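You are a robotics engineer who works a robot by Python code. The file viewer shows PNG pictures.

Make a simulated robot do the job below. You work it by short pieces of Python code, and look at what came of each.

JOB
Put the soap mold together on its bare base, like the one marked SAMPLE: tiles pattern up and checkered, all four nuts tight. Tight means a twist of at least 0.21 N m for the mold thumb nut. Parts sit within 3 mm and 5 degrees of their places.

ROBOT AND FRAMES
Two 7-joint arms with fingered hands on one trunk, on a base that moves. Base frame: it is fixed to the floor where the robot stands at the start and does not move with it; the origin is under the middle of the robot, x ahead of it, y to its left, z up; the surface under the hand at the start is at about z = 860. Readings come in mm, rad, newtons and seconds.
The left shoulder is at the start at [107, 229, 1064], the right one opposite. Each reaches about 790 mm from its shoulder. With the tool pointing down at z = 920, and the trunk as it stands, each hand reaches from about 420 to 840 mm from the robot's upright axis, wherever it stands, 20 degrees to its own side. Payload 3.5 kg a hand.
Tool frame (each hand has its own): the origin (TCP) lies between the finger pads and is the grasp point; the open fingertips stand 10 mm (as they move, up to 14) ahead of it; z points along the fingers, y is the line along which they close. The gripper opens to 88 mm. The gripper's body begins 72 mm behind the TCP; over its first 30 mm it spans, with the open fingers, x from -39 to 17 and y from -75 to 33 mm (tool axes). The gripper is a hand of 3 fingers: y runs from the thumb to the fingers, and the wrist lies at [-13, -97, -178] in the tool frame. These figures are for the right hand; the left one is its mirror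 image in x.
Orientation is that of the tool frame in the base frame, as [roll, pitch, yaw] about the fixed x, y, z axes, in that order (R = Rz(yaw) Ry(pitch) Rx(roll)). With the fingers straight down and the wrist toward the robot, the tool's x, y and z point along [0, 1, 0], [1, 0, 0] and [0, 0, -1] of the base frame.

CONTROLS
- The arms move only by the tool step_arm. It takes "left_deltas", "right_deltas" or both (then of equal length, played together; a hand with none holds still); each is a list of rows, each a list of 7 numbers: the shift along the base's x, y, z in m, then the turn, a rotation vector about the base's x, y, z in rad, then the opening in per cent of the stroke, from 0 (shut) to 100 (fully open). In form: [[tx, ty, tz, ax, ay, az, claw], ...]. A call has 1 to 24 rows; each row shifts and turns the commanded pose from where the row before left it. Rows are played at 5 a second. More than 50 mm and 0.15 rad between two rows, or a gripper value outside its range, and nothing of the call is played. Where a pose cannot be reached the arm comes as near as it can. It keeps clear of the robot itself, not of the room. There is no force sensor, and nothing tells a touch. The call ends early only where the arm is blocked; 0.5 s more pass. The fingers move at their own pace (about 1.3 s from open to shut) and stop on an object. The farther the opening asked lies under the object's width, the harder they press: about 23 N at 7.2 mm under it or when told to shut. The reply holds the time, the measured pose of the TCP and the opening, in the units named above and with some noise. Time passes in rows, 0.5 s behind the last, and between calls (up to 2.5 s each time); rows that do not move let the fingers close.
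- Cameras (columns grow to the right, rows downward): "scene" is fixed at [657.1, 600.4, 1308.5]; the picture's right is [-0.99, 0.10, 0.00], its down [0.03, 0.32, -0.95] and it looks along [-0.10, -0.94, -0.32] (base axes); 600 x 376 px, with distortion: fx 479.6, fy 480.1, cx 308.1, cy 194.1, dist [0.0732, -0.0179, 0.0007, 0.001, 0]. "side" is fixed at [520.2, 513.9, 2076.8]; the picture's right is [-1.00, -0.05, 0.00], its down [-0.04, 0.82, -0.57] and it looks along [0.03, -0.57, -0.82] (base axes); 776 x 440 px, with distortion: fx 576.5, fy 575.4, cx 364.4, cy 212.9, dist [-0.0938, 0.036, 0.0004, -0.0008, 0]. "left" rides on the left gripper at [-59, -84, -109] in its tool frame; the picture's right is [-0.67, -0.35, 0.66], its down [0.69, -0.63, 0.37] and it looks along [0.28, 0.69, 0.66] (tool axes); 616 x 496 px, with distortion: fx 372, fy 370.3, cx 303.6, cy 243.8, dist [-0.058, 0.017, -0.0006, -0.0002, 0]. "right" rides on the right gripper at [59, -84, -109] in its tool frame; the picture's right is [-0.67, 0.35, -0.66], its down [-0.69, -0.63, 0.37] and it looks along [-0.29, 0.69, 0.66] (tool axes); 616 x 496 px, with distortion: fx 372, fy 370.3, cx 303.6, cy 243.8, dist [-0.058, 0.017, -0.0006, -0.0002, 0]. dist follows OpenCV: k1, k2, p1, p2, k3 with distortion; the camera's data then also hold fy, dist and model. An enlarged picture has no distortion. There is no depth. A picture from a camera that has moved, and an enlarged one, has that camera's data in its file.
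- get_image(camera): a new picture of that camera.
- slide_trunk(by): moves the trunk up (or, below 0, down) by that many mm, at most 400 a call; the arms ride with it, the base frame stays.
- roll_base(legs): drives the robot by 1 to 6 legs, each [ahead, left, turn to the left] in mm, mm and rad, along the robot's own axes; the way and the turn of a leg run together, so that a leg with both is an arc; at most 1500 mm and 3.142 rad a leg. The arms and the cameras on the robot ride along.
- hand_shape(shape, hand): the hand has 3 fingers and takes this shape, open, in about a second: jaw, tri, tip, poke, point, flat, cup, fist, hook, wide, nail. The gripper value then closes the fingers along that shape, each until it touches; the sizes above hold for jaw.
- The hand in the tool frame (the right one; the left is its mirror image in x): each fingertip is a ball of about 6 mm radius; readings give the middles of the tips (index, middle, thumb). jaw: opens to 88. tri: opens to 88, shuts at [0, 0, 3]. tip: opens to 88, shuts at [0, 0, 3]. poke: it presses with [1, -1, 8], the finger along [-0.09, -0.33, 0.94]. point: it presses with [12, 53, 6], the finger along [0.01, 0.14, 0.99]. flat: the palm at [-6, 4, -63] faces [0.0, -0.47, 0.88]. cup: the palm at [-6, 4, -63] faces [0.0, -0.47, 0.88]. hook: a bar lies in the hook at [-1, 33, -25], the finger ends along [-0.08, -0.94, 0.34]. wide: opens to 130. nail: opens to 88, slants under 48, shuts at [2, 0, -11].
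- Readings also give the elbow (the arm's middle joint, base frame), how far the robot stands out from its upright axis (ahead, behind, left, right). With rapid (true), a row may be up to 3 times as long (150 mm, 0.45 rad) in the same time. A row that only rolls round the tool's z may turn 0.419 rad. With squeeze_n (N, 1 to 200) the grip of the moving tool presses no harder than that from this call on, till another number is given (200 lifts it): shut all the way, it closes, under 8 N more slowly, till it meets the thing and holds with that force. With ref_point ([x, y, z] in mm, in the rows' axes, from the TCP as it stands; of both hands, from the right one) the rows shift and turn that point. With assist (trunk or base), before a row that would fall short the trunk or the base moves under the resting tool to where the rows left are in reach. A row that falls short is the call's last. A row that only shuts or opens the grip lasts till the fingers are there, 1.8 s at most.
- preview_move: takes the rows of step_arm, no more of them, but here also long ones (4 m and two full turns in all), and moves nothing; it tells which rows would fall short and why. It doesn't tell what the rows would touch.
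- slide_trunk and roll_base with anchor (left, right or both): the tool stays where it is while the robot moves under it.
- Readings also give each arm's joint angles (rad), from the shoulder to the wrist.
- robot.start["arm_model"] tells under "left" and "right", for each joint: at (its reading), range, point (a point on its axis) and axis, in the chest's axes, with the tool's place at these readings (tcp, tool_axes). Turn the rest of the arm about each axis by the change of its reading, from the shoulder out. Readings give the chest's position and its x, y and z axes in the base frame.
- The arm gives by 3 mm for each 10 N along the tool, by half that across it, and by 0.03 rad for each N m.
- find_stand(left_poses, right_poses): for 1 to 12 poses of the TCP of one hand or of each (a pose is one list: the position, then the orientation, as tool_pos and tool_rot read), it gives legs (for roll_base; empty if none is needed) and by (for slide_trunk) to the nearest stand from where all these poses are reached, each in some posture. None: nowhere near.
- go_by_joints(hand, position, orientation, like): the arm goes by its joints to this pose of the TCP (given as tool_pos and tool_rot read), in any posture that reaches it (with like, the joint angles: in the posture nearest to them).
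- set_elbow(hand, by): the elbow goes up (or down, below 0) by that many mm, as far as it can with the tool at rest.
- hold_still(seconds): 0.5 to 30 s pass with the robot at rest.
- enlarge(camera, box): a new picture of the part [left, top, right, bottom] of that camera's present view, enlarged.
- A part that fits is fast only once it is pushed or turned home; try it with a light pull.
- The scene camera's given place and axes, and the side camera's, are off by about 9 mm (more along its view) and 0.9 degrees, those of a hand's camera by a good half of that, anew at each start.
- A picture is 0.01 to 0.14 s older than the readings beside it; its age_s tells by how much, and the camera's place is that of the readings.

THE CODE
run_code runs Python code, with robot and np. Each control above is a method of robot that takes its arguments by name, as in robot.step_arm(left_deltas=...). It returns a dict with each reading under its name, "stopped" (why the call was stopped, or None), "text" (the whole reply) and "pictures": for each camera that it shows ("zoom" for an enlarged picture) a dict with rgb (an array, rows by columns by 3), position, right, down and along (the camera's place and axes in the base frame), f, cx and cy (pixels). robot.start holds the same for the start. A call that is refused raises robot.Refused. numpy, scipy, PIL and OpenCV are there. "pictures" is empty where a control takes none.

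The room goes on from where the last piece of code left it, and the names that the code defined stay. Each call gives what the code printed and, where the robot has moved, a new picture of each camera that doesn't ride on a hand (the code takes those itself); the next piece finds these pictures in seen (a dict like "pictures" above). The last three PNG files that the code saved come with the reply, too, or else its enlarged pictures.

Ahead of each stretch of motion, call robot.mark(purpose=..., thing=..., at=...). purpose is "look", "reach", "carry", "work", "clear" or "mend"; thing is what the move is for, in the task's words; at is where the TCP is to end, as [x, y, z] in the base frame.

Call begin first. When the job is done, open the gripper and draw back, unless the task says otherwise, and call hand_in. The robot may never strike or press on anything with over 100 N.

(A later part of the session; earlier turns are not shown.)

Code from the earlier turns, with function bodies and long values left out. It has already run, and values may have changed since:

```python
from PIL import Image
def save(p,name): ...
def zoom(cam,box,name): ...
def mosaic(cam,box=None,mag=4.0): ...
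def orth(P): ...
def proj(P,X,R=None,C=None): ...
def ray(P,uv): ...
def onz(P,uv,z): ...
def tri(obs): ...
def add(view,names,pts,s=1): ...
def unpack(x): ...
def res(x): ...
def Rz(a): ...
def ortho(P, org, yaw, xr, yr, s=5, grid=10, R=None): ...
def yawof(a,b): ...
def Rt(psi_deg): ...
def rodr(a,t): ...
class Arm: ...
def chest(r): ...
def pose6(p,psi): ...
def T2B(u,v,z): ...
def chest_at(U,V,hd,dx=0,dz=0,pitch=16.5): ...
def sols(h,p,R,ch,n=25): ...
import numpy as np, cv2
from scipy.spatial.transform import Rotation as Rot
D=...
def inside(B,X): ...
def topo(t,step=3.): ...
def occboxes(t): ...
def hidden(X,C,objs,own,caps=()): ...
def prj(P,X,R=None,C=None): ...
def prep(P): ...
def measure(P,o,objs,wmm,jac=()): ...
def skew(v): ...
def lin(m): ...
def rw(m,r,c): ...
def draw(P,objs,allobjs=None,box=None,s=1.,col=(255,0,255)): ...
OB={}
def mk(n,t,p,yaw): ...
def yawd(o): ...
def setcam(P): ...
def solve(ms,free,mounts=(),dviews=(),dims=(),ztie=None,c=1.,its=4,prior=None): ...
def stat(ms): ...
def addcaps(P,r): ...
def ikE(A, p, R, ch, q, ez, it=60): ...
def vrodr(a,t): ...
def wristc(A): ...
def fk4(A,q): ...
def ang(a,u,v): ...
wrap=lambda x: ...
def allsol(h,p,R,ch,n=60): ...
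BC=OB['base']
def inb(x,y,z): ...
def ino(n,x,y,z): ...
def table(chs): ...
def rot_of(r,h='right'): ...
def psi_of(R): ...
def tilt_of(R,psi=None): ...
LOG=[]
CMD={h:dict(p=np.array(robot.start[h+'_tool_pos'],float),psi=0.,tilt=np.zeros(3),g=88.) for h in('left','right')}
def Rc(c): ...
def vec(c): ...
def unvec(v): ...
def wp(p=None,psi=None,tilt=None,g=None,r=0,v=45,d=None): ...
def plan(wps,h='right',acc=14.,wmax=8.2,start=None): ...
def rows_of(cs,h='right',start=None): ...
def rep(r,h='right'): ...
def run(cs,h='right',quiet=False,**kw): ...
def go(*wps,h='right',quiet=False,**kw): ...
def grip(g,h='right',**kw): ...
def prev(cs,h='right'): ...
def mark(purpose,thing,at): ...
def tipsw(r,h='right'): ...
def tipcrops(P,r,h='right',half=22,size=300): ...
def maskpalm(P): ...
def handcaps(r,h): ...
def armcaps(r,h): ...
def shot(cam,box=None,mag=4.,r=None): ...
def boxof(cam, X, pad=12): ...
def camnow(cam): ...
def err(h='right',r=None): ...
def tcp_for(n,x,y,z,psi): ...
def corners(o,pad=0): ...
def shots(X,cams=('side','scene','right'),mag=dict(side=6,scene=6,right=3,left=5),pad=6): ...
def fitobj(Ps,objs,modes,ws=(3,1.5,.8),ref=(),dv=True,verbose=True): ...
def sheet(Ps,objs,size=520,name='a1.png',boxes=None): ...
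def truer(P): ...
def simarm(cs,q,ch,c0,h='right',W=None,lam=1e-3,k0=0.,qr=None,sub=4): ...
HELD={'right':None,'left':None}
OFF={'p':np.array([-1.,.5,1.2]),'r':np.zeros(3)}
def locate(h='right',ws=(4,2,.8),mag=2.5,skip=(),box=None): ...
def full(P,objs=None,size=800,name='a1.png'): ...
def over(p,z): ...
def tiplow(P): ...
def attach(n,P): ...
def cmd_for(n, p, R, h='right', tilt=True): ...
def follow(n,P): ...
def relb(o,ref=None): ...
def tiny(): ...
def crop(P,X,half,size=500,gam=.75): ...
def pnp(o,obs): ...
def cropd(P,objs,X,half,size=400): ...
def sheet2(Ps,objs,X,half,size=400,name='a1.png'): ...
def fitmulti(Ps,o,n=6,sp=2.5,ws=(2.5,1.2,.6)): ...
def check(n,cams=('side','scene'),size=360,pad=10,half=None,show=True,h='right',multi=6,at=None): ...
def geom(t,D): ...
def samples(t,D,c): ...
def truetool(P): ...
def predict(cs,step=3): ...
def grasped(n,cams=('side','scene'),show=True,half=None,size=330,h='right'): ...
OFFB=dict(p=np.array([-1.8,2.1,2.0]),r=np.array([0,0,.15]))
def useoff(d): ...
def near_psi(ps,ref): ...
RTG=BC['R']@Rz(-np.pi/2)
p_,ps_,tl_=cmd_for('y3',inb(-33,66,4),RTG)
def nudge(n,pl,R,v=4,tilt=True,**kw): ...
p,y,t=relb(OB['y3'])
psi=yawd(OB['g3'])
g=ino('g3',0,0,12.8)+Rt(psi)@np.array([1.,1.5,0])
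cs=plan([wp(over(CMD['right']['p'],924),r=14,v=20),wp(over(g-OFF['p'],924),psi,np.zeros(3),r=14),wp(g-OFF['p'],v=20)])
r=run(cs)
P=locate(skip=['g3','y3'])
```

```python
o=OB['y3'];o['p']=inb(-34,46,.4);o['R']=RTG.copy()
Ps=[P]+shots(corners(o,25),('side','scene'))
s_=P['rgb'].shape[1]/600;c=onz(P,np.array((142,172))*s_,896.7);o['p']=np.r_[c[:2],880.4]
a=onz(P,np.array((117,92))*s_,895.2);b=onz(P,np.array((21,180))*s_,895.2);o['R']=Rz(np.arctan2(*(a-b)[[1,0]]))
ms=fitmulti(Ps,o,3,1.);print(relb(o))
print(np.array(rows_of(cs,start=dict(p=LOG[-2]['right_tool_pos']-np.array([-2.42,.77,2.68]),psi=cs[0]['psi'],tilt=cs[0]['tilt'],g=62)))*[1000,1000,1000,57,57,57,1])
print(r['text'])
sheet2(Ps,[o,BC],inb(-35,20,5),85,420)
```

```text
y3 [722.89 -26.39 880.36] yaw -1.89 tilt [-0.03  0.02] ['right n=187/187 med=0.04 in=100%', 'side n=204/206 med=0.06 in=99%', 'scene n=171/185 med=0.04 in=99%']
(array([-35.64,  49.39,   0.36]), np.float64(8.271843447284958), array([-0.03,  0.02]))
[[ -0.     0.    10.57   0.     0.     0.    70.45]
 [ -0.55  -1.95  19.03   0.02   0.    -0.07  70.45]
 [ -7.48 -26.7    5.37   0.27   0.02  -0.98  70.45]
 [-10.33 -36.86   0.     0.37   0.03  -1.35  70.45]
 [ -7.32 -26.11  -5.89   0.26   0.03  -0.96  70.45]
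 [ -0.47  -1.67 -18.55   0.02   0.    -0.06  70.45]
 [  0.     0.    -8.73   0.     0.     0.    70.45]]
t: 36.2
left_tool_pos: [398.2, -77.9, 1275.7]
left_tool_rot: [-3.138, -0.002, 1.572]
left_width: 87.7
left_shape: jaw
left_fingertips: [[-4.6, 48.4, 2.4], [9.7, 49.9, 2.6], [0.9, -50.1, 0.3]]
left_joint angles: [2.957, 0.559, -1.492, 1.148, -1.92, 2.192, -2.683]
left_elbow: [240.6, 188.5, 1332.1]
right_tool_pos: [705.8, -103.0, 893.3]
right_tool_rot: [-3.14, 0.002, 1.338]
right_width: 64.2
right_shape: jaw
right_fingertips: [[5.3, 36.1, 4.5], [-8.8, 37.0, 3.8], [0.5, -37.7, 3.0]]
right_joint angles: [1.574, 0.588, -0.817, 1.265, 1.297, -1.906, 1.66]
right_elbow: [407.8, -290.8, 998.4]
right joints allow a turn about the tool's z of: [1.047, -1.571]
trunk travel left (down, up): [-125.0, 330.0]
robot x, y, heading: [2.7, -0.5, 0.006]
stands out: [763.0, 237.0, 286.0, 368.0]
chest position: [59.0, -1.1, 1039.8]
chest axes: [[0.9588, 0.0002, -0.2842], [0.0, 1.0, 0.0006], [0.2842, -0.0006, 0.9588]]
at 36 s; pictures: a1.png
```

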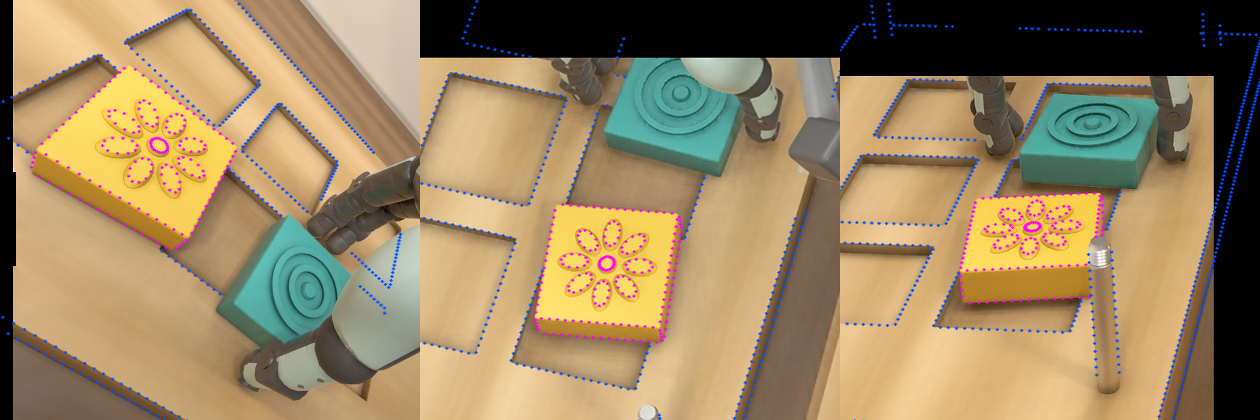

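```python
mark('mend','green tile',inb(33,-66,11))
r=grip(40,squeeze_n=12);print(r['right_fingertips'])
Ps=grasped('g3',show=False)
RTG=BC['R'].copy()
p_,ps_,tl_=cmd_for('g3',inb(33,-66,3),RTG)
cs=plan([wp(d=[0,0,13],r=8,v=15),wp(over(p_,p_[2]+10),ps_,tl_,r=8,v=30),wp(p_,v=10)]);predict(cs)
if prev(cs): r=run(cs)
Ps=check('g3',multi=3)
```

```text
t37.4 p [ 705.8 -103.   893.1] err [-1.08  0.86  2.26] rot [-0.09  0.12  0.15] w 44.5 q [ 1.57  0.59 -0.82  1.26  1.3  -1.91  1.66] elb [ 454. -212.  998.] 
[[5.1, 26.6, 3.0], [-10.0, 26.5, 2.7], [0.2, -31.3, 2.7]]
loc n=532/538 med=0.05 in=94% true [ 705.43 -102.75  892.55] off [-1.45  1.11  1.72] [-0.03  0.1   0.03] dv [ 0.35 -0.89  0.44] [-0.08 -0.1   0.03]
g3 [ 703.37 -104.03  880.51] yaw -13.79 tilt [ 0.04 -0.02] ['right n=148/153 med=0.05 in=98%', 'side n=163/175 med=0.12 in=94%', 'scene n=172/186 med=0.10 in=94%']
in hand [-1.72 -1.68 12.05] [ 0.09 -0.11 -0.34]
pred end [ 1.66  0.54 -0.79  0.83  1.21 -1.57  1.19] elb [ 461. -189. 1020.] minz 1003 minV -209 margin 0.80 j4 err 0.0
5 every row is in reach
t39.0 p [ 771.1 -150.9  894.8] err [-2.41  0.88  1.47] rot [-0.03 -0.1  -0.21] w 43.4 q [ 1.66  0.55 -0.78  0.85  1.2  -1.58  1.2 ] elb [ 459. -193. 1020.] 
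loc n=346/351 med=0.05 in=97% true [ 771.41 -150.83  894.48] off [-2.09  0.95  1.16] [ 0.09 -0.   -0.16] dv [ 0.41 -0.1   0.97] [-0.16 -0.04  0.08]
g3 [ 768.76 -151.76  882.44] yaw -10.49 tilt [0.94 0.49] ['right n=149/153 med=0.05 in=99%', 'side n=169/180 med=0.15 in=86%', 'scene n=176/187 med=0.11 in=89%']
in hand [-1.39 -2.44 12.04] [ 0.9   0.46 -0.47]
IN BASE g3 [ 31.64 -65.92   2.44] yaw -0.32 tilt [0.94 0.49] sd [0.14 0.21 0.19] [0.07 0.07 0.06]
at 39 s; pictures: scene, side, a1.png
```

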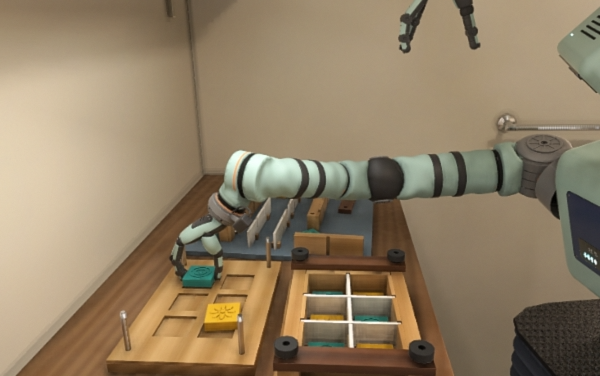

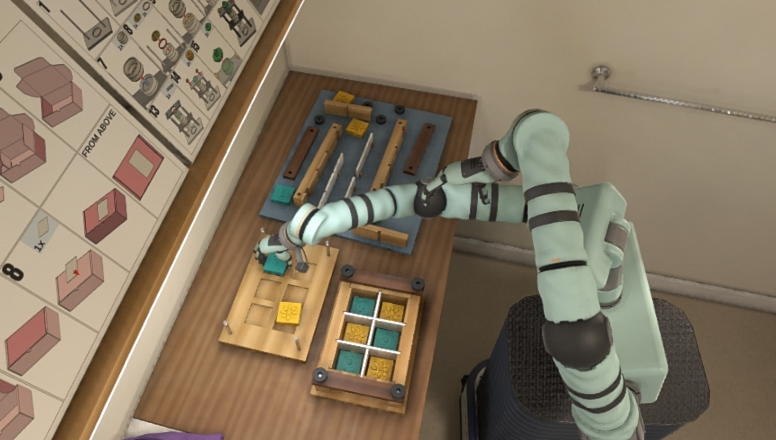

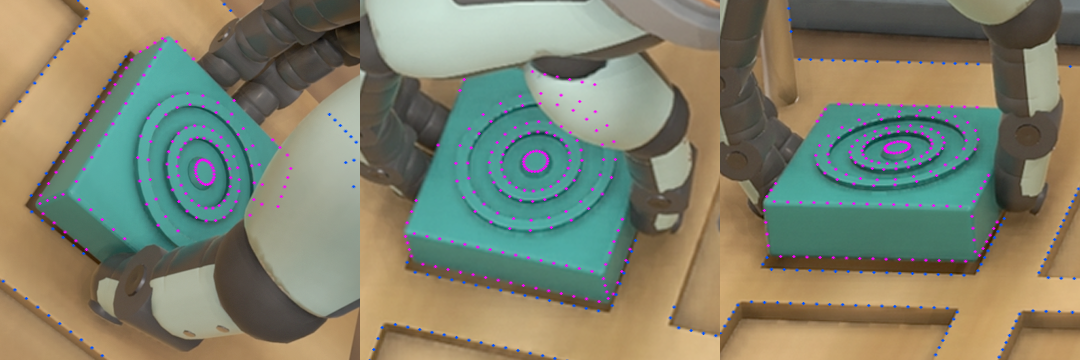

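```python
def seat(n,x,y,R,z1=1.2,z2=-1.3):
    a,ps_,tl_=cmd_for(n,inb(x,y,z1),R);ps_=near_psi(ps_,CMD['right']['psi']);print('corr',a-CMD['right']['p'])
    c1=dict(CMD['right'],p=a,psi=ps_,tilt=tl_);c2=dict(c1,p=a+[0,0,(z2-z1)*.3]);c3=dict(c1,p=a+[0,0,z2-z1])
    return run([c1,c2,c3])
r=seat('g3',33,-66,RTG)
mark('clear','green tile',CMD['right']['p']+[0,0,30])
r=grip(62);HELD['right']=None
o=OB['g3'];o['p']=inb(33,-66,-4.6);o['R']=RTG.copy()
Pa=shots(corners(o,15),('scene',))[0]
r=run([dict(CMD['right'],p=CMD['right']['p']+[0,0,8])]);print(r['right_fingertips'])
Pb=shots(corners(o,15),('scene',))[0]
Image.fromarray(np.hstack([cropd(Q,[o],o['p']+[0,0,12],50,450) for Q in (Pa,Pb)])).save('a1.png')
```

```text
corr [ 1.25 -0.09 -1.25]
t39.9 p [ 773.1 -151.7  892.4] err [-1.65  0.17  2.82] rot [ 0.09  0.08 -0.02] w 43.4 q [ 1.66  0.54 -0.79  0.84  1.19 -1.56  1.18] elb [ 459. -188. 1021.] 
t41.4 p [ 772.9 -151.6  892.1] err [-1.85  0.27  2.52] rot [ 0.08  0.02 -0.02] w 65.2 q [ 1.66  0.54 -0.79  0.84  1.19 -1.56  1.18] elb [ 458. -189. 1016.] 
t42.2 p [ 772.6 -151.3  900.1] err [-2.15  0.57  2.52] rot [ 0.08  0.02 -0.02] w 61.7 q [ 1.67  0.54 -0.79  0.84  1.19 -1.58  1.19] elb [ 460. -192. 1021.] 
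[[4.3, 37.2, 4.1], [-9.5, 36.7, 3.3], [-0.5, -38.8, 2.6]]
at 42 s; pictures: scene, side, a1.png
```

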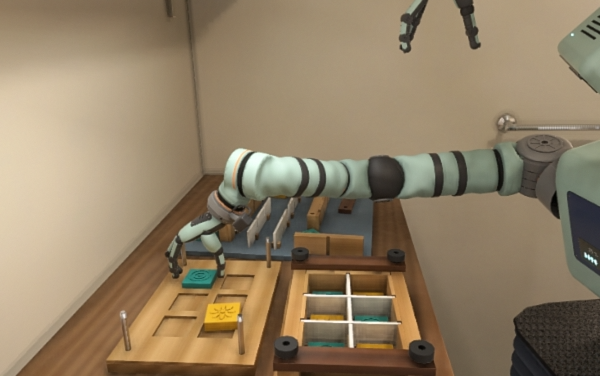

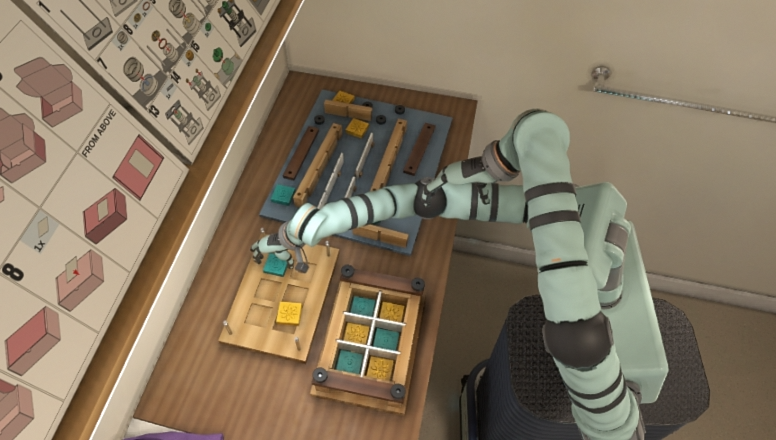

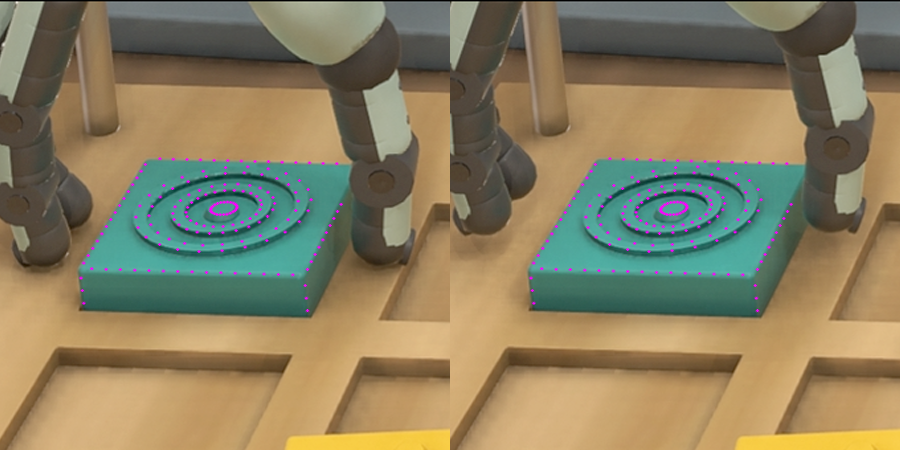

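```python
z0=CMD['right']['p']
r=run([dict(CMD['right'],p=z0+[0,0,10]),dict(CMD['right'],p=z0+[0,0,27])]);print(r['right_fingertips'])
Pb=shots(corners(o,25),('scene','side'))
Image.fromarray(np.hstack([cropd(Q,[o],o['p']+[0,0,20],60,450) for Q in Pb])).save('a1.png')
```

```text
t43.8 p [ 772.5 -151.9  926.6] err [-2.25 -0.03  2.02] rot [ 0.08  0.02 -0.02] w 60.4 q [ 1.71  0.55 -0.76  0.83  1.22 -1.63  1.18] elb [ 459. -188. 1033.] 
[[5.0, 37.0, 2.3], [-9.5, 36.7, 3.3], [-0.3, -38.0, 2.0]]
at 44 s; pictures: scene, side, a1.png
```

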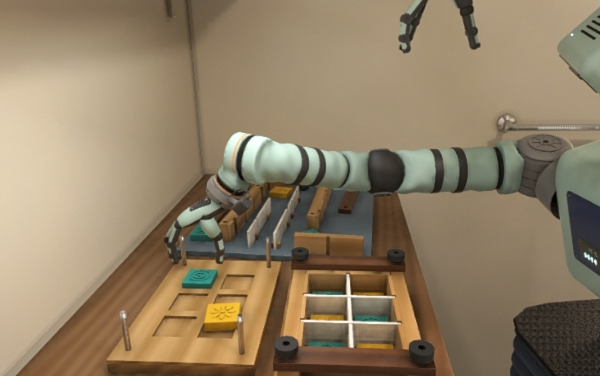

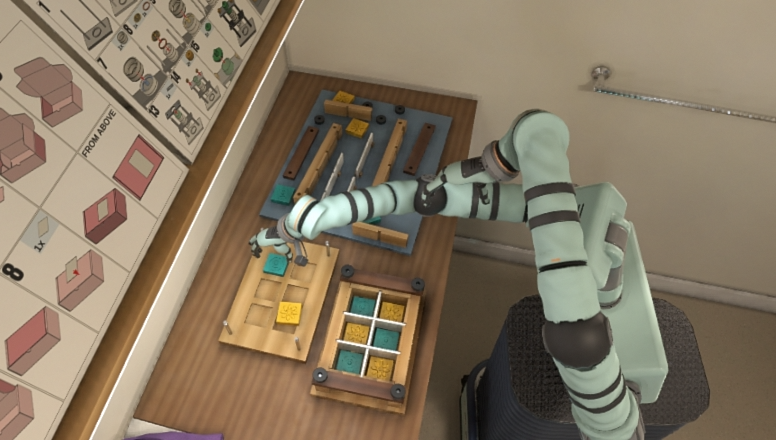

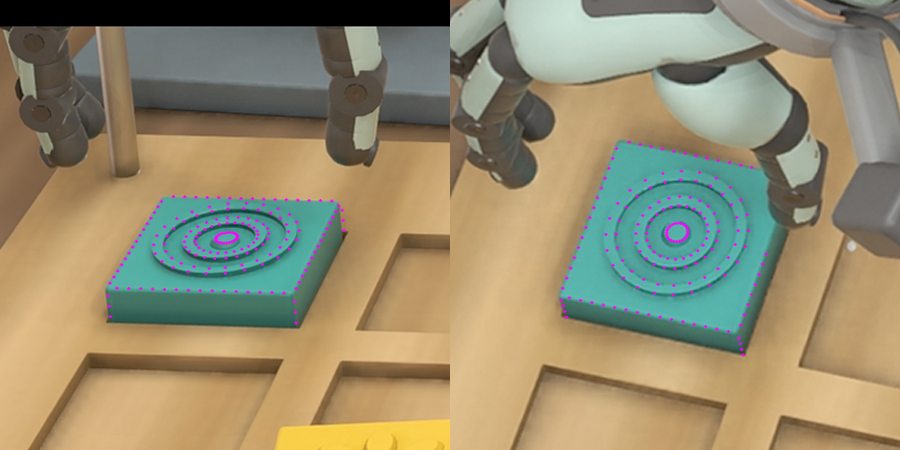

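```python
OFF['p']=np.array([-2.1,.8,2.0]);OFF['r']=np.array([.05,.1,.05])
def tile_grasp(n,psi): return ino(n,0,0,0)*[1,1,0]+[0,0,OB[n]['p'][2]+12.6]+Rt(psi)@np.array([1.,2.,0])
psi=yawd(OB['y3']);g=tile_grasp('y3',psi)
mark('mend','yellow tile',g)
cs=plan([wp(over(g-OFF['p'],924),psi,np.zeros(3),r=16),wp(g-OFF['p'],v=20)]);predict(cs)
r=run(cs)
P=locate(skip=['g3','y3']);print(g,tiplow(P));full(P,size=500)
```

```text
pred end [ 1.67  0.39 -0.82  1.    1.21 -1.7   1.37] elb [ 454. -146. 1009.] minz 1008 minV -182 margin 0.79 j2 err 0.0
t45.8 p [723.8 -24.9 891.9] err [-3.22  1.35  0.94] rot [ 0.18  0.14 -0.16] w 60.4 q [ 1.68  0.4  -0.83  1.    1.22 -1.7   1.38] elb [ 453. -145. 1008.] 
loc n=300/306 med=0.05 in=88% true [723.5  -24.03 892.32] off [-3.52  2.22  1.36] [ 0.14  0.22 -0.1 ] dv [-0.68  0.29 -0.42] [-0.01  0.11 -0.03]
[724.92 -25.45 892.96] [881.89 880.86 882.47]
at 46 s; pictures: scene, side, a1.png
```

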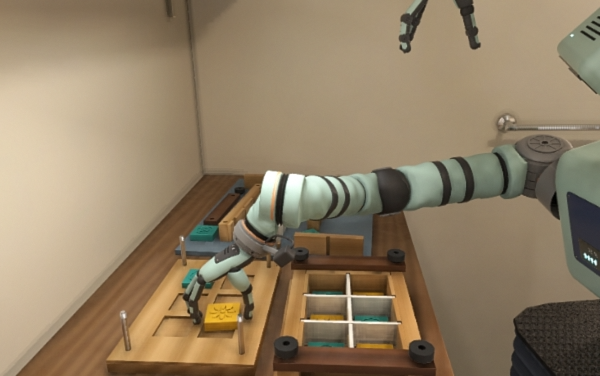

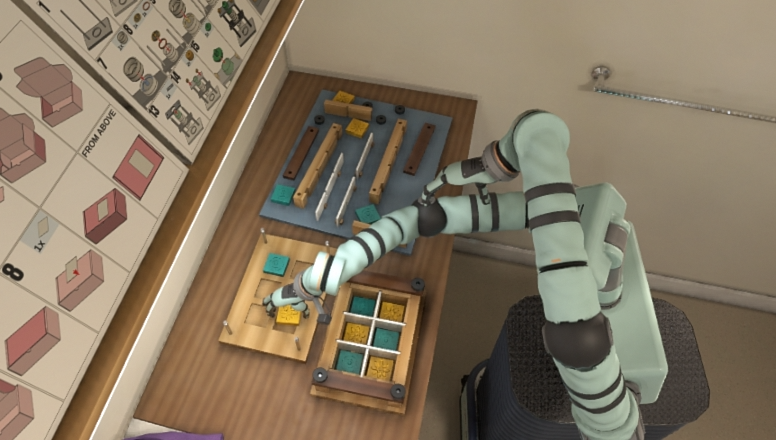

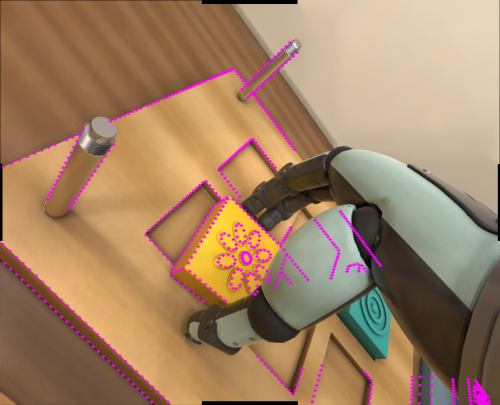

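```python
mark('mend','yellow tile',inb(-33,66,11))
r=grip(40,squeeze_n=12)
Ps=grasped('y3',show=False)
p_,ps_,tl_=cmd_for('y3',inb(-33,66,2.5),RTG)
cs=plan([wp(d=[0,0,7],r=4,v=10),wp(over(p_,p_[2]+4),ps_,tl_,r=4,v=20),wp(p_,v=8)])
r=run(cs)
Ps=check('y3',multi=3)
```

```text
t47.5 p [724.3 -24.8 892.2] err [-2.72  1.45  1.24] rot [ 0.18  0.26 -0.16] w 43.5 q [ 1.68  0.4  -0.83  0.99  1.22 -1.69  1.37] elb [ 453. -145. 1008.] 
loc n=317/321 med=0.06 in=88% true [724.16 -23.96 892.55] off [-2.87  2.29  1.59] [ 0.13  0.25 -0.09] dv [ 0.13 -0.23  1.05] [-0.05  0.12 -0.  ]
y3 [722.78 -26.35 880.41] yaw -2.76 tilt [-0.02 -0.08] ['right n=133/136 med=0.05 in=98%', 'side n=145/155 med=0.10 in=97%', 'scene n=138/156 med=0.06 in=99%']
in hand [-2.46 -1.23 12.14] [-0.14 -0.34 -0.77]
t48.9 p [730.8  -9.7 893.6] err [-2.17  0.91  0.55] rot [-0.   -0.05  0.03] w 43.4 q [ 1.74  0.3  -0.85  0.84  1.18 -1.71  1.48] elb [ 445. -113. 1022.] 
loc n=278/282 med=0.05 in=96% true [731.07  -8.77 894.01] off [-1.89  1.85  0.96] [-0.01 -0.01  0.12] dv [0.85 0.47 2.15] [0.02 0.04 0.02]
y3 [729.52 -10.79 881.65] yaw -9.12 tilt [ 1.07 -0.24] ['right n=134/135 med=0.05 in=97%', 'side n=139/152 med=0.12 in=97%', 'scene n=156/170 med=0.07 in=95%']
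in hand [-2.26 -1.2  12.37] [ 1.02 -0.29  0.07]
IN BASE y3 [-31.86  65.91   1.65] yaw 1.05 tilt [ 1.08 -0.22] sd [0.14 0.2  0.12] [0.07 0.06 0.06]
at 49 s; pictures: scene, side, a1.png
```

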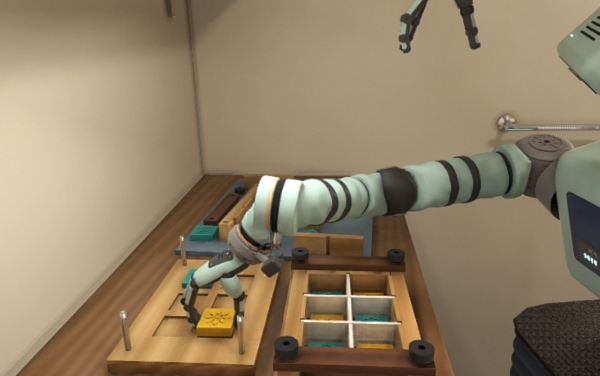

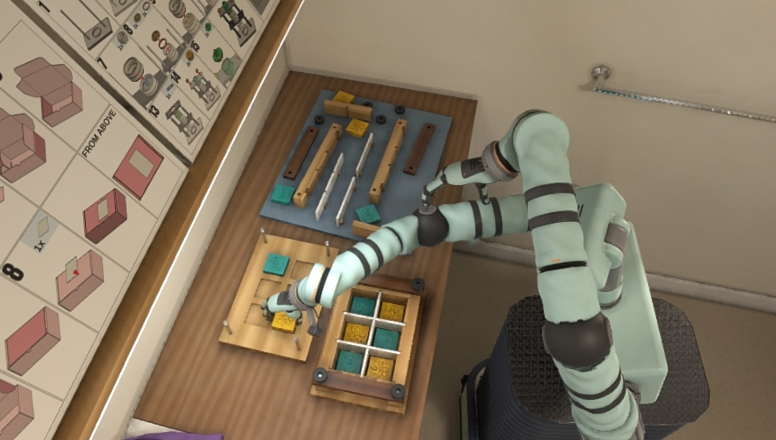

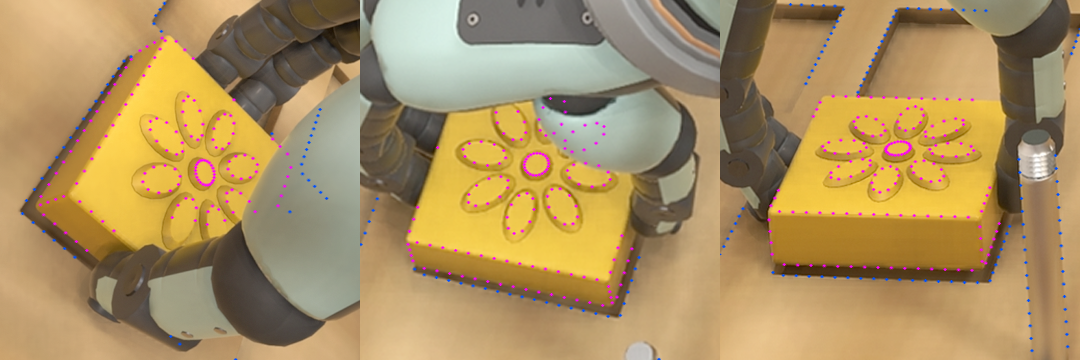

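```python
def letgo(n,g,steps=(3,5,8,12,7),thing=None):
    z0=CMD['right']['p'];mark('clear',thing or n,z0+OFF['p']+[0,0,sum(steps)])
    r=grip(g,quiet=True);HELD['right']=None
    return run([dict(CMD['right'],p=z0+[0,0,s]) for s in np.cumsum(steps)])
def verify(n,pl,R,half=60,cams=('side','scene'),mode='full',ws=(2,1,.6),size=330,pad=10):
    o=OB[n];o['p']=inb(*pl);o['R']=R.copy();Ps=shots(corners(o,pad),cams)
    fitobj(Ps,[o],[mode],ws=ws);p,y,t=relb(o);print('IN BASE',n,p,'yaw %.2f'%y,'tilt',t)
    sheet2(Ps,[o],corners(o).mean(0),half,size);return Ps
r=seat('y3',-33,66,RTG)
r=letgo('y3',62,thing='yellow tile')
Ps=verify('y3',(-33,66,-4.6),RTG)
```

```text
corr [-0.98  0.47 -0.49]
t49.6 p [729.7  -9.5 892.3] err [-2.29  0.64  2.24] rot [0.01 0.13 0.05] w 43.5 q [ 1.75  0.29 -0.85  0.81  1.18 -1.73  1.49] elb [ 444. -107. 1022.] 
t52.6 p [730.9  -7.4 925.5] err [-1.09  2.74  0.44] rot [0.02 0.19 0.04] w 63.0 q [ 1.81  0.28 -0.82  0.78  1.21 -1.78  1.48] elb [ 442. -104. 1037.] 
y3 [728.87 -10.42 875.54] yaw -10.11 tilt [0.15 0.01] ['side n=162/165 med=0.07 in=93%', 'scene n=157/171 med=0.06 in=94%']
IN BASE y3 [-32.56  66.17  -4.46] yaw 0.06 tilt [0.15 0.01]
at 53 s; pictures: scene, side, a1.png
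```

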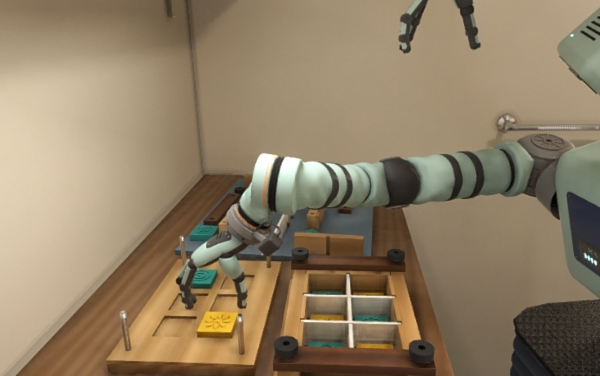

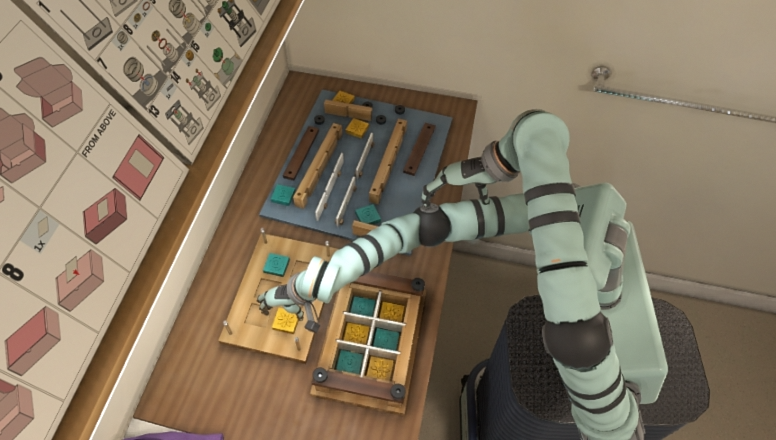

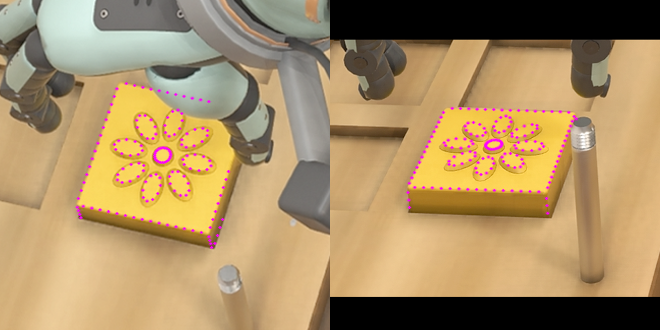

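```python
OFFT=dict(p=np.array([-2.8,.5,1.6]),r=np.array([0,0,0.]))
useoff(OFFT)
psi=yawd(OB['y2']);g=tile_grasp('y2',psi)
mark('reach','yellow tile',g)
cs=plan([wp(over(CMD['right']['p'],972),r=35),wp(over(g-OFF['p'],972),psi,np.zeros(3),r=40),wp(g+[0,0,22]-OFF['p'])]);predict(cs)
if prev(cs): r=run(cs)
def refine(n,P,cams=('side','scene'),mode='xyy'):
    Ps=[P]+shots(corners(OB[n],8),cams);rt=truer(P)
    for Q in Ps: addcaps(Q,rt)
    fitobj(Ps,[OB[n]],[mode],ws=(1.5,.8));return Ps
P=locate(skip=['y2']);refine('y2',P);full(P,size=600)
```

```text
pred end [ 0.91  1.33 -0.1   1.11  1.51 -1.53  0.64] elb [ 336. -450.  997.] minz 996 minV -450 margin 0.68 j2 err 0.0
19 every row is in reach
t57.5 p [ 609.  -607.2  905.9] err [-2.11  1.16  2.65] rot [0.02 0.21 0.37] w 63.0 q [ 0.93  1.38 -0.18  1.1   1.56 -1.49  0.64] elb [ 334. -457. 1009.] 
loc n=456/458 med=0.10 in=95% true [ 609.7  -607.76  904.91] off [-1.4   0.6   1.66] [0.06 0.27 0.28] dv [0.46 0.95 0.46] [-0.19  0.02  0.01]
y2 [ 606.05 -608.03  870.25] yaw -22.18 tilt [0. 0.] ['right n=175/176 med=0.06 in=93%', 'side n=190/190 med=0.13 in=90%', 'scene n=195/204 med=0.11 in=83%']
at 58 s; pictures: scene, side, a1.png
```

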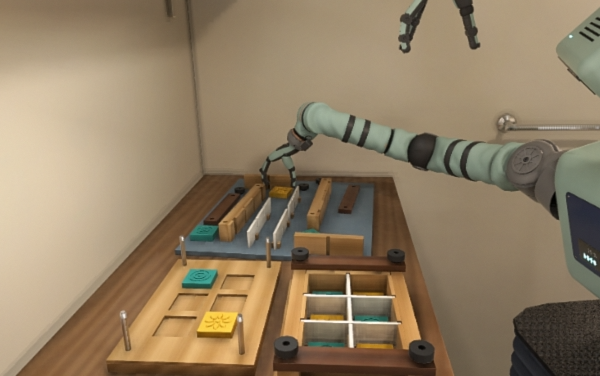

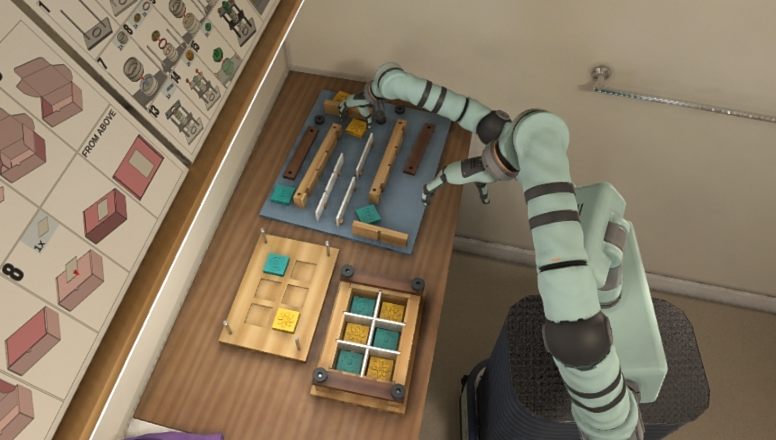

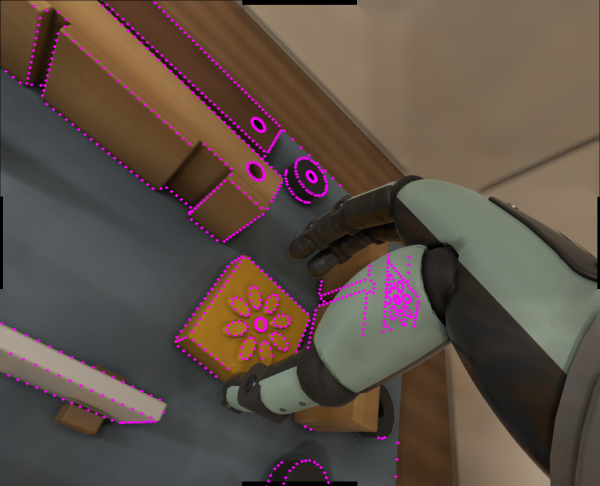

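```python
def pick_tile(n,psi,thing):
    g=tile_grasp(n,psi);mark('reach',thing,g)
    go(wp(g-OFF['p'],psi-OFF['r'][2],v=20),quiet=True);r=grip(40,squeeze_n=12)
    Ps=grasped(n,show=False);hp=OB[n]['hand'][0]
    assert 10.5<hp[2]<14.2 and r['right_width']<49,'bad hold'
    return Ps
def carry(n,pl,R,thing,z=980,r1=55,r2=45,psi_ref=None,off=None,final_dz=-4,**kw):
    useoff(off or OFFB);p_,ps_,tl_=cmd_for(n,inb(*pl),R);ps_=near_psi(ps_,CMD['right']['psi'] if psi_ref is None else psi_ref)
    cs=plan([wp(over(CMD['right']['p'],z),r=r1),wp(over(p_,z),ps_,tl_,r=r2),wp(p_)]);E=predict(cs)
    mark('carry',thing,p_+OFF['p']+[0,0,final_dz])
    assert prev(cs)
    return run(cs,**kw)
OFFB['p']=np.array([-2.1,1.2,1.5])
Ps=pick_tile('y2',yawd(OB['y2']),'yellow tile')
RTG=BC['R']@Rz(np.pi/2)
r=carry('y2',(-33,-66,3.5),RTG,'yellow tile')
Ps=check('y2',multi=3)
```

```text
t59.4 p [ 608.3 -607.1  883.8] err [-1.38  1.36  2.61] rot [-0.01  0.29  0.29] w 44.4 q [ 0.87  1.37 -0.18  1.13  1.54 -1.44  0.65] elb [ 328. -456.  998.] 
loc n=399/399 med=0.09 in=96% true [ 607.58 -607.33  882.92] off [-2.09  1.13  1.74] [0.11 0.36 0.23] dv [-0.07 -0.25  0.83] [-0.08 -0.01 -0.  ]
y2 [ 606.58 -608.09  870.53] yaw -22.27 tilt [0.02 0.3 ] ['right n=142/143 med=0.04 in=97%', 'side n=170/170 med=0.10 in=88%', 'scene n=169/174 med=0.12 in=82%']
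in hand [-1.08 -0.56 12.39] [ 0.05 -0.07 -0.05]
pred end [ 1.64  0.52 -0.39  0.59  1.97 -1.93 -0.47] elb [ 461. -193. 1017.] minz 1002 minV -457 margin 0.47 j4 err 0.0
19 every row is in reach
t64.2 p [ 704.8 -139.7  897.3] err [-1.45  1.18  2.91] rot [-0.11  0.13  0.03] w 43.7 q [ 1.64  0.52 -0.39  0.6   1.97 -1.93 -0.47] elb [ 461. -194. 1016.] 
loc n=482/497 med=0.07 in=96% true [ 704.47 -139.43  895.39] off [-1.78  1.45  1.  ] [0.06 0.18 0.02] dv [-0.17 -0.47  1.09] [-0.07  0.06  0.02]
y2 [ 704.53 -141.96  880.7 ] yaw 79.59 tilt [-0.04  1.19] ['right n=142/148 med=0.08 in=99%', 'side n=58/79 med=0.34 in=71%', 'scene n=53/81 med=0.11 in=79%']
in hand [-0.54 -2.47 14.69] [-0.17  1.15 -0.17]
IN BASE y2 [-33.31 -67.61   0.7 ] yaw 89.76 tilt [-1.19 -0.03] sd [0.31 0.28 0.16] [0.1  0.15 0.16]
at 64 s; pictures: scene, side, a1.png
```

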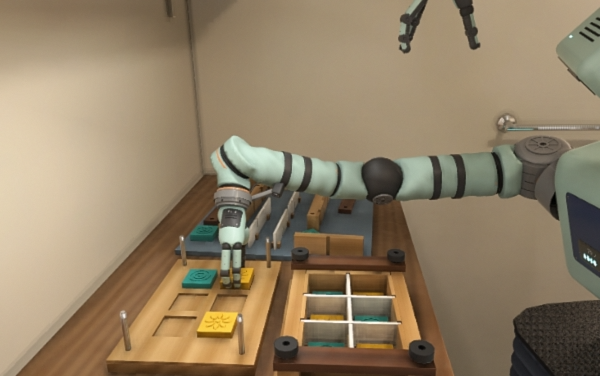

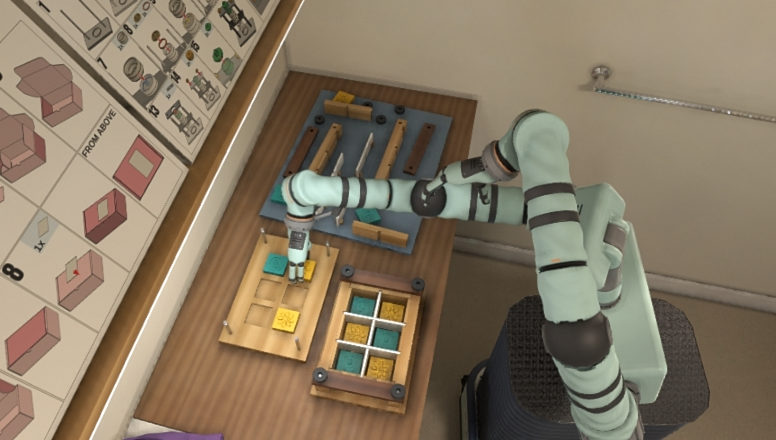

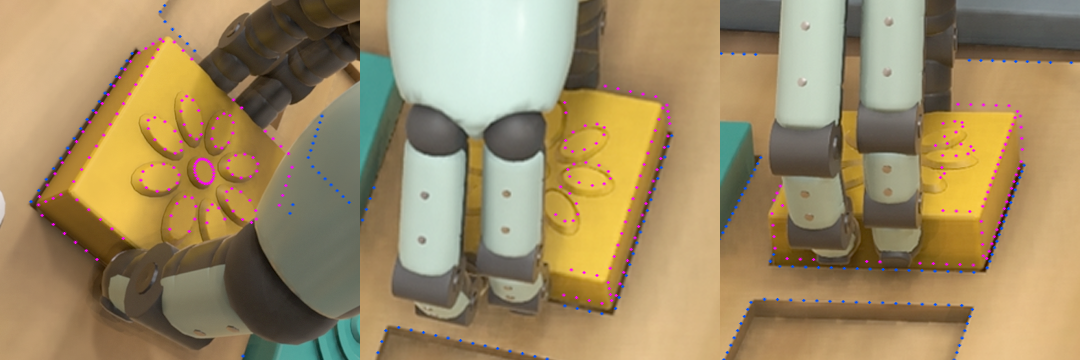

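```python
o=OB['y2'];print(r['right_fingertips'])
for dz in (-2,0,2):
  for dy in (0,1.5):
    o['p']=inb(-33,-66+dy,dz);o['R']=RTG.copy();ms=fitobj(Ps,[o],['full'],ws=(1.5,.8,.5),verbose=False)
    print(dz,dy,relb(o)[0],relb(o)[2],[stat([m]) for m in ms])
sheet2(Ps,[o,BC],inb(-33,-66,8),42,500)
```

```text
[[5.9, 26.2, 3.6], [-8.6, 28.4, 2.7], [-0.5, -30.1, 2.6]]
-2 0 [-33.83 -64.89  -2.4 ] [1.43 3.66] ['n=112/147 med=0.15 in=84%', 'n=61/76 med=0.16 in=70%', 'n=59/72 med=0.06 in=90%']
-2 1.5 [-33.84 -64.68  -2.42] [0.69 3.69] ['n=114/149 med=0.13 in=88%', 'n=54/72 med=0.14 in=87%', 'n=58/72 med=0.06 in=90%']
0 0 [-32.89 -66.42  -0.72] [-0.47  0.72] ['n=141/146 med=0.06 in=99%', 'n=77/77 med=0.13 in=90%', 'n=83/86 med=0.08 in=96%']
0 1.5 [-33.04 -65.3   -0.02] [-0.65  0.08] ['n=73/149 med=0.13 in=90%', 'n=77/77 med=0.32 in=57%', 'n=86/88 med=0.09 in=97%']
2 0 [-33.26 -65.11   0.56] [1.71 0.59] ['n=84/146 med=0.13 in=90%', 'n=76/77 med=0.18 in=88%', 'n=65/81 med=0.17 in=92%']
2 1.5 [-33.48 -65.03   1.68] [-0.38  0.38] ['n=73/149 med=0.16 in=93%', 'n=78/78 med=0.11 in=90%', 'n=60/82 med=0.34 in=67%']
at 64 s; pictures: a1.png
```

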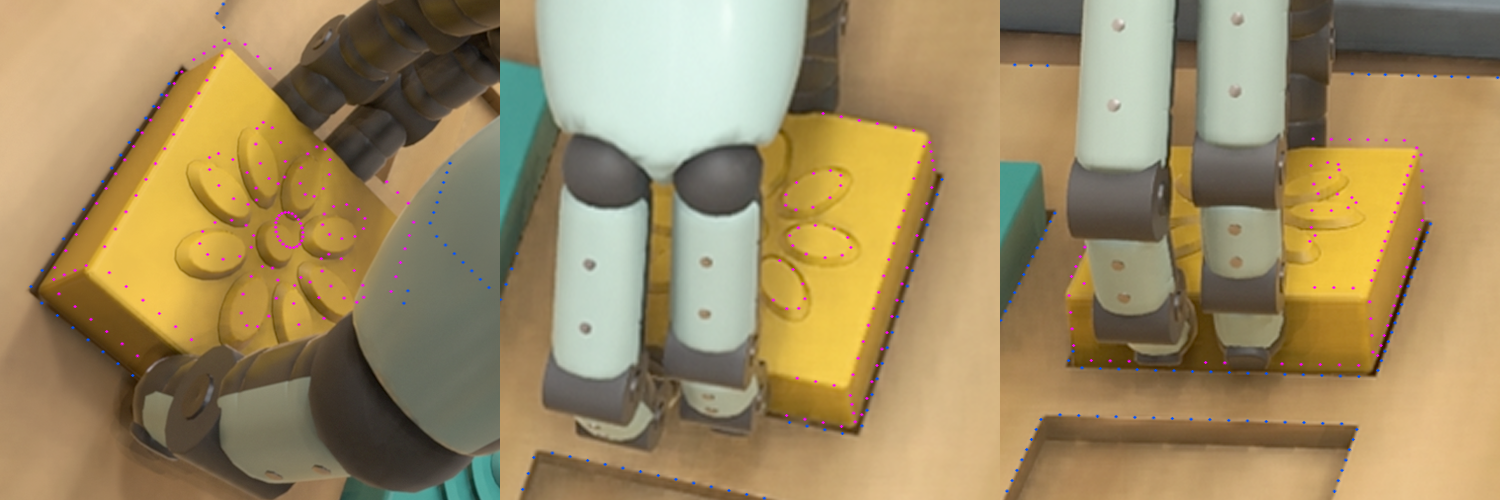

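```python
r=run([dict(CMD['right'],p=CMD['right']['p']+[0,0,-1.5]),dict(CMD['right'],p=CMD['right']['p']+[0,0,-3])])
r=letgo('y2',62,thing='yellow tile')
Ps=verify('y2',(-33,-66,-4.6),RTG)
```

```text
t64.8 p [ 703.4 -140.4  893.1] err [-2.85  0.48  1.71] rot [0.02 0.22 0.03] w 43.7 q [ 1.63  0.52 -0.39  0.6   1.97 -1.93 -0.47] elb [ 460. -194. 1013.] 
t67.4 p [ 705.  -141.7  927.3] err [-1.25 -0.82  0.91] rot [0.02 0.22 0.03] w 63.3 q [ 1.71  0.53 -0.38  0.54  2.   -1.99 -0.44] elb [ 461. -187. 1039.] 
y2 [ 704.79 -141.03  875.48] yaw 79.77 tilt [-0.13 -0.02] ['side n=102/103 med=0.08 in=94%', 'scene n=140/147 med=0.08 in=89%']
IN BASE y2 [-33.22 -66.64  -4.52] yaw 89.94 tilt [ 0.02 -0.13]
at 67 s; pictures: scene, side, a1.png
```

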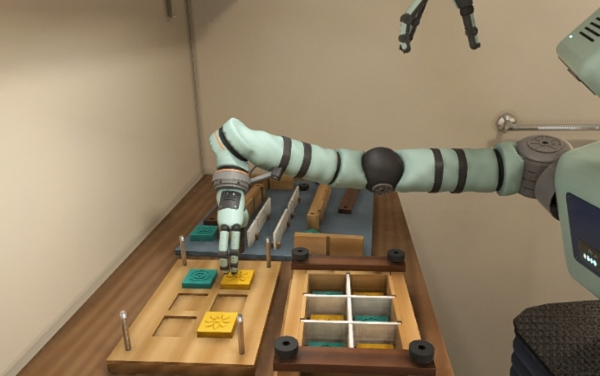

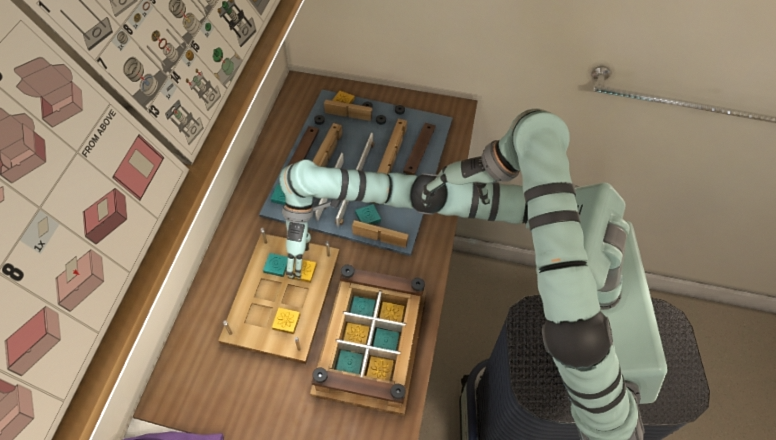

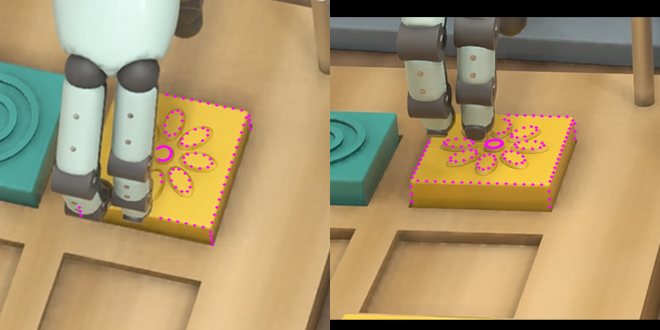

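```python
useoff(OFFT)
psi=yawd(OB['g2']);g=tile_grasp('g2',psi)+Rt(psi)@[-2,0,0]
mark('reach','green tile',g)
cs=plan([wp(over(CMD['right']['p'],968),r=35),wp(over(g-OFF['p'],968),psi,np.zeros(3),r=25),wp(g+[0,0,42]-OFF['p'])]);predict(cs)
if prev(cs): r=run(cs)
P=locate(skip=['g2']);refine('g2',P);full(P,size=600)
```

```text
pred end [ 0.92  1.25 -0.16  1.87  1.86 -1.71  0.73] elb [ 346. -438.  977.] minz 976 minV -438 margin 0.49 j4 err 0.0
11 every row is in reach
t70.0 p [ 562.1 -309.9  925. ] err [-3.91  0.16  1.75] rot [-0.04 -0.05 -0.12] w 63.3 q [ 0.91  1.26 -0.16  1.88  1.85 -1.71  0.73] elb [ 342. -442.  975.] 
loc n=1024/1127 med=0.11 in=88% true [ 562.7  -310.1   924.68] off [-3.32 -0.03  1.44] [0.02 0.16 0.01] dv [ 0.58 -0.19  0.48] [0.04 0.02 0.01]
g2 [ 561.13 -309.28  870.25] yaw 24.59 tilt [0. 0.] ['right n=204/205 med=0.07 in=98%', 'side n=187/189 med=0.11 in=98%', 'scene n=43/48 med=0.08 in=88%']
at 70 s; pictures: scene, side, a1.png
```

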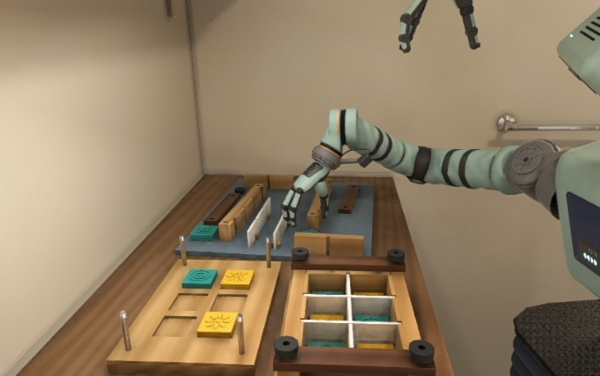

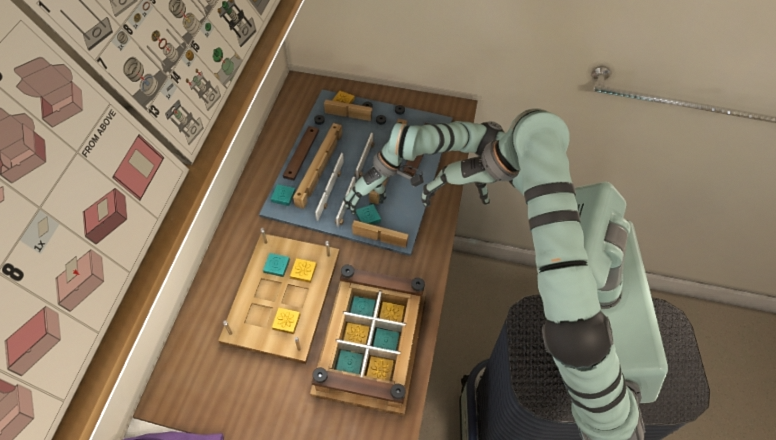

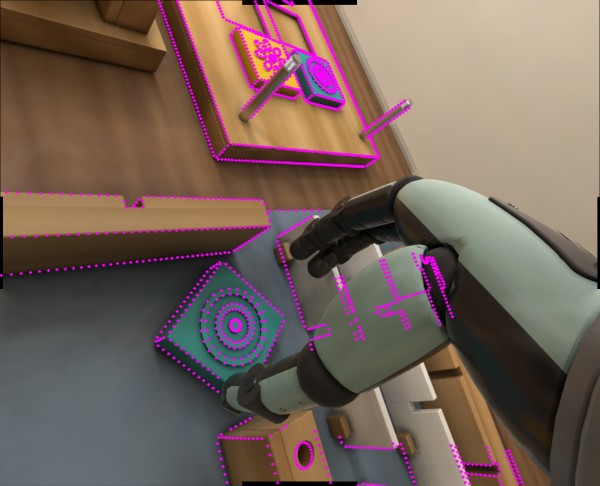

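```python
def pick_tile(n,psi,thing,dx=0.,N=17):
    g=tile_grasp(n,psi)+Rt(psi)@[dx,0,0];mark('reach',thing,g)
    go(wp(g-OFF['p'],psi-OFF['r'][2],v=20),quiet=True);r=grip(36,squeeze_n=N)
    Ps=grasped(n,show=False);hp=OB[n]['hand'][0]
    assert 10.5<hp[2]<14.2 and r['right_width']<49,'bad hold'
    return Ps
def fitmulti(Ps,o,n=6,sp=1.5,ws=(2,1,.5)):
    p0,R0=o['p'].copy(),o['R'].copy();best=None;g=np.random.default_rng(3)
    st=[np.zeros(3),np.array([0,0,-2.5]),np.array([0,0,-5.])]+[g.normal(0,sp,3)+[0,0,-1] for k in range(20)]
    for k in range(n):
        o['p']=p0+st[k];o['R']=R0.copy()
        try: ms=fitobj(Ps,[o],['full'],ws=ws,verbose=False)
        except Exception as e: continue
        sc=sum((np.exp(-(lin(m)[0]/m['sc']/.25)**2)).sum() for m in ms);tot=sum(m['tot'] for m in ms)
        if best is None or sc/tot>best[0]: best=(sc/tot,o['p'].copy(),o['R'].copy())
        if sc/tot>.74: break
    o['p'],o['R']=best[1],best[2];o['score']=best[0];print('score %.2f'%best[0],end=' ');return fitobj(Ps,[o],['full'],ws=ws[-1:])
Ps=pick_tile('g2',yawd(OB['g2']),'green tile',dx=-2)
RTG=BC['R'].copy()
r=carry('g2',(-33,0,4.5),RTG,'green tile')
Ps=check('g2',multi=8)
```

```text
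t73.0 p [ 564.2 -308.4  882.9] err [-2.48  0.92  1.49] rot [-0.09  0.06  0.24] w 44.0 q [ 0.82  1.19 -0.15  1.89  1.74 -1.65  0.68] elb [ 338. -438.  949.] 
loc n=821/860 med=0.09 in=87% true [ 565.09 -308.31  881.97] off [-1.59  1.01  0.55] [0.07 0.2  0.34] dv [-0.25 -0.54  0.25] [-0.03 -0.06  0.06]
score 0.32 g2 [ 560.93 -309.55  870.07] yaw 23.85 tilt [-0.53  1.58] ['right n=93/157 med=0.16 in=89%', 'side n=111/160 med=0.28 in=60%', 'scene n=21/33 med=0.13 in=86%']
in hand [ 0.6  -4.26 11.91] [-0.67  1.43 -1.07]
pred end [ 1.63  0.53 -0.84  1.16  1.25 -1.78  1.54] elb [ 459. -189. 1005.] minz 955 minV -438 margin 0.62 j4 err 0.0
13 every row is in reach
t76.7 p [721.9 -76.6 895.8] err [-0.76  1.42  0.79] rot [-0.25  0.07  0.2 ] w 41.7 q [ 1.61  0.53 -0.83  1.16  1.23 -1.78  1.53] elb [ 458. -192. 1006.] 
loc n=551/559 med=0.07 in=95% true [721.53 -76.51 895.47] off [-1.13  1.52  0.46] [-0.28 -0.01  0.16] dv [0.02 1.35 1.44] [-0.05 -0.01 -0.08]
score 0.31 g2 [717.58 -75.33 883.64] yaw -9.51 tilt [-0.66 -0.19] ['right n=91/159 med=0.12 in=89%', 'side n=122/182 med=0.28 in=69%', 'scene n=122/190 med=0.22 in=77%']
in hand [ 0.46 -4.4  11.72] [-1.05  1.3  -0.42]
IN BASE g2 [-32.22   0.28   3.64] yaw 0.66 tilt [-0.66 -0.2 ] sd [0.2  0.33 0.27] [0.12 0.1  0.1 ]
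at 77 s; pictures: scene, side, a1.png
```

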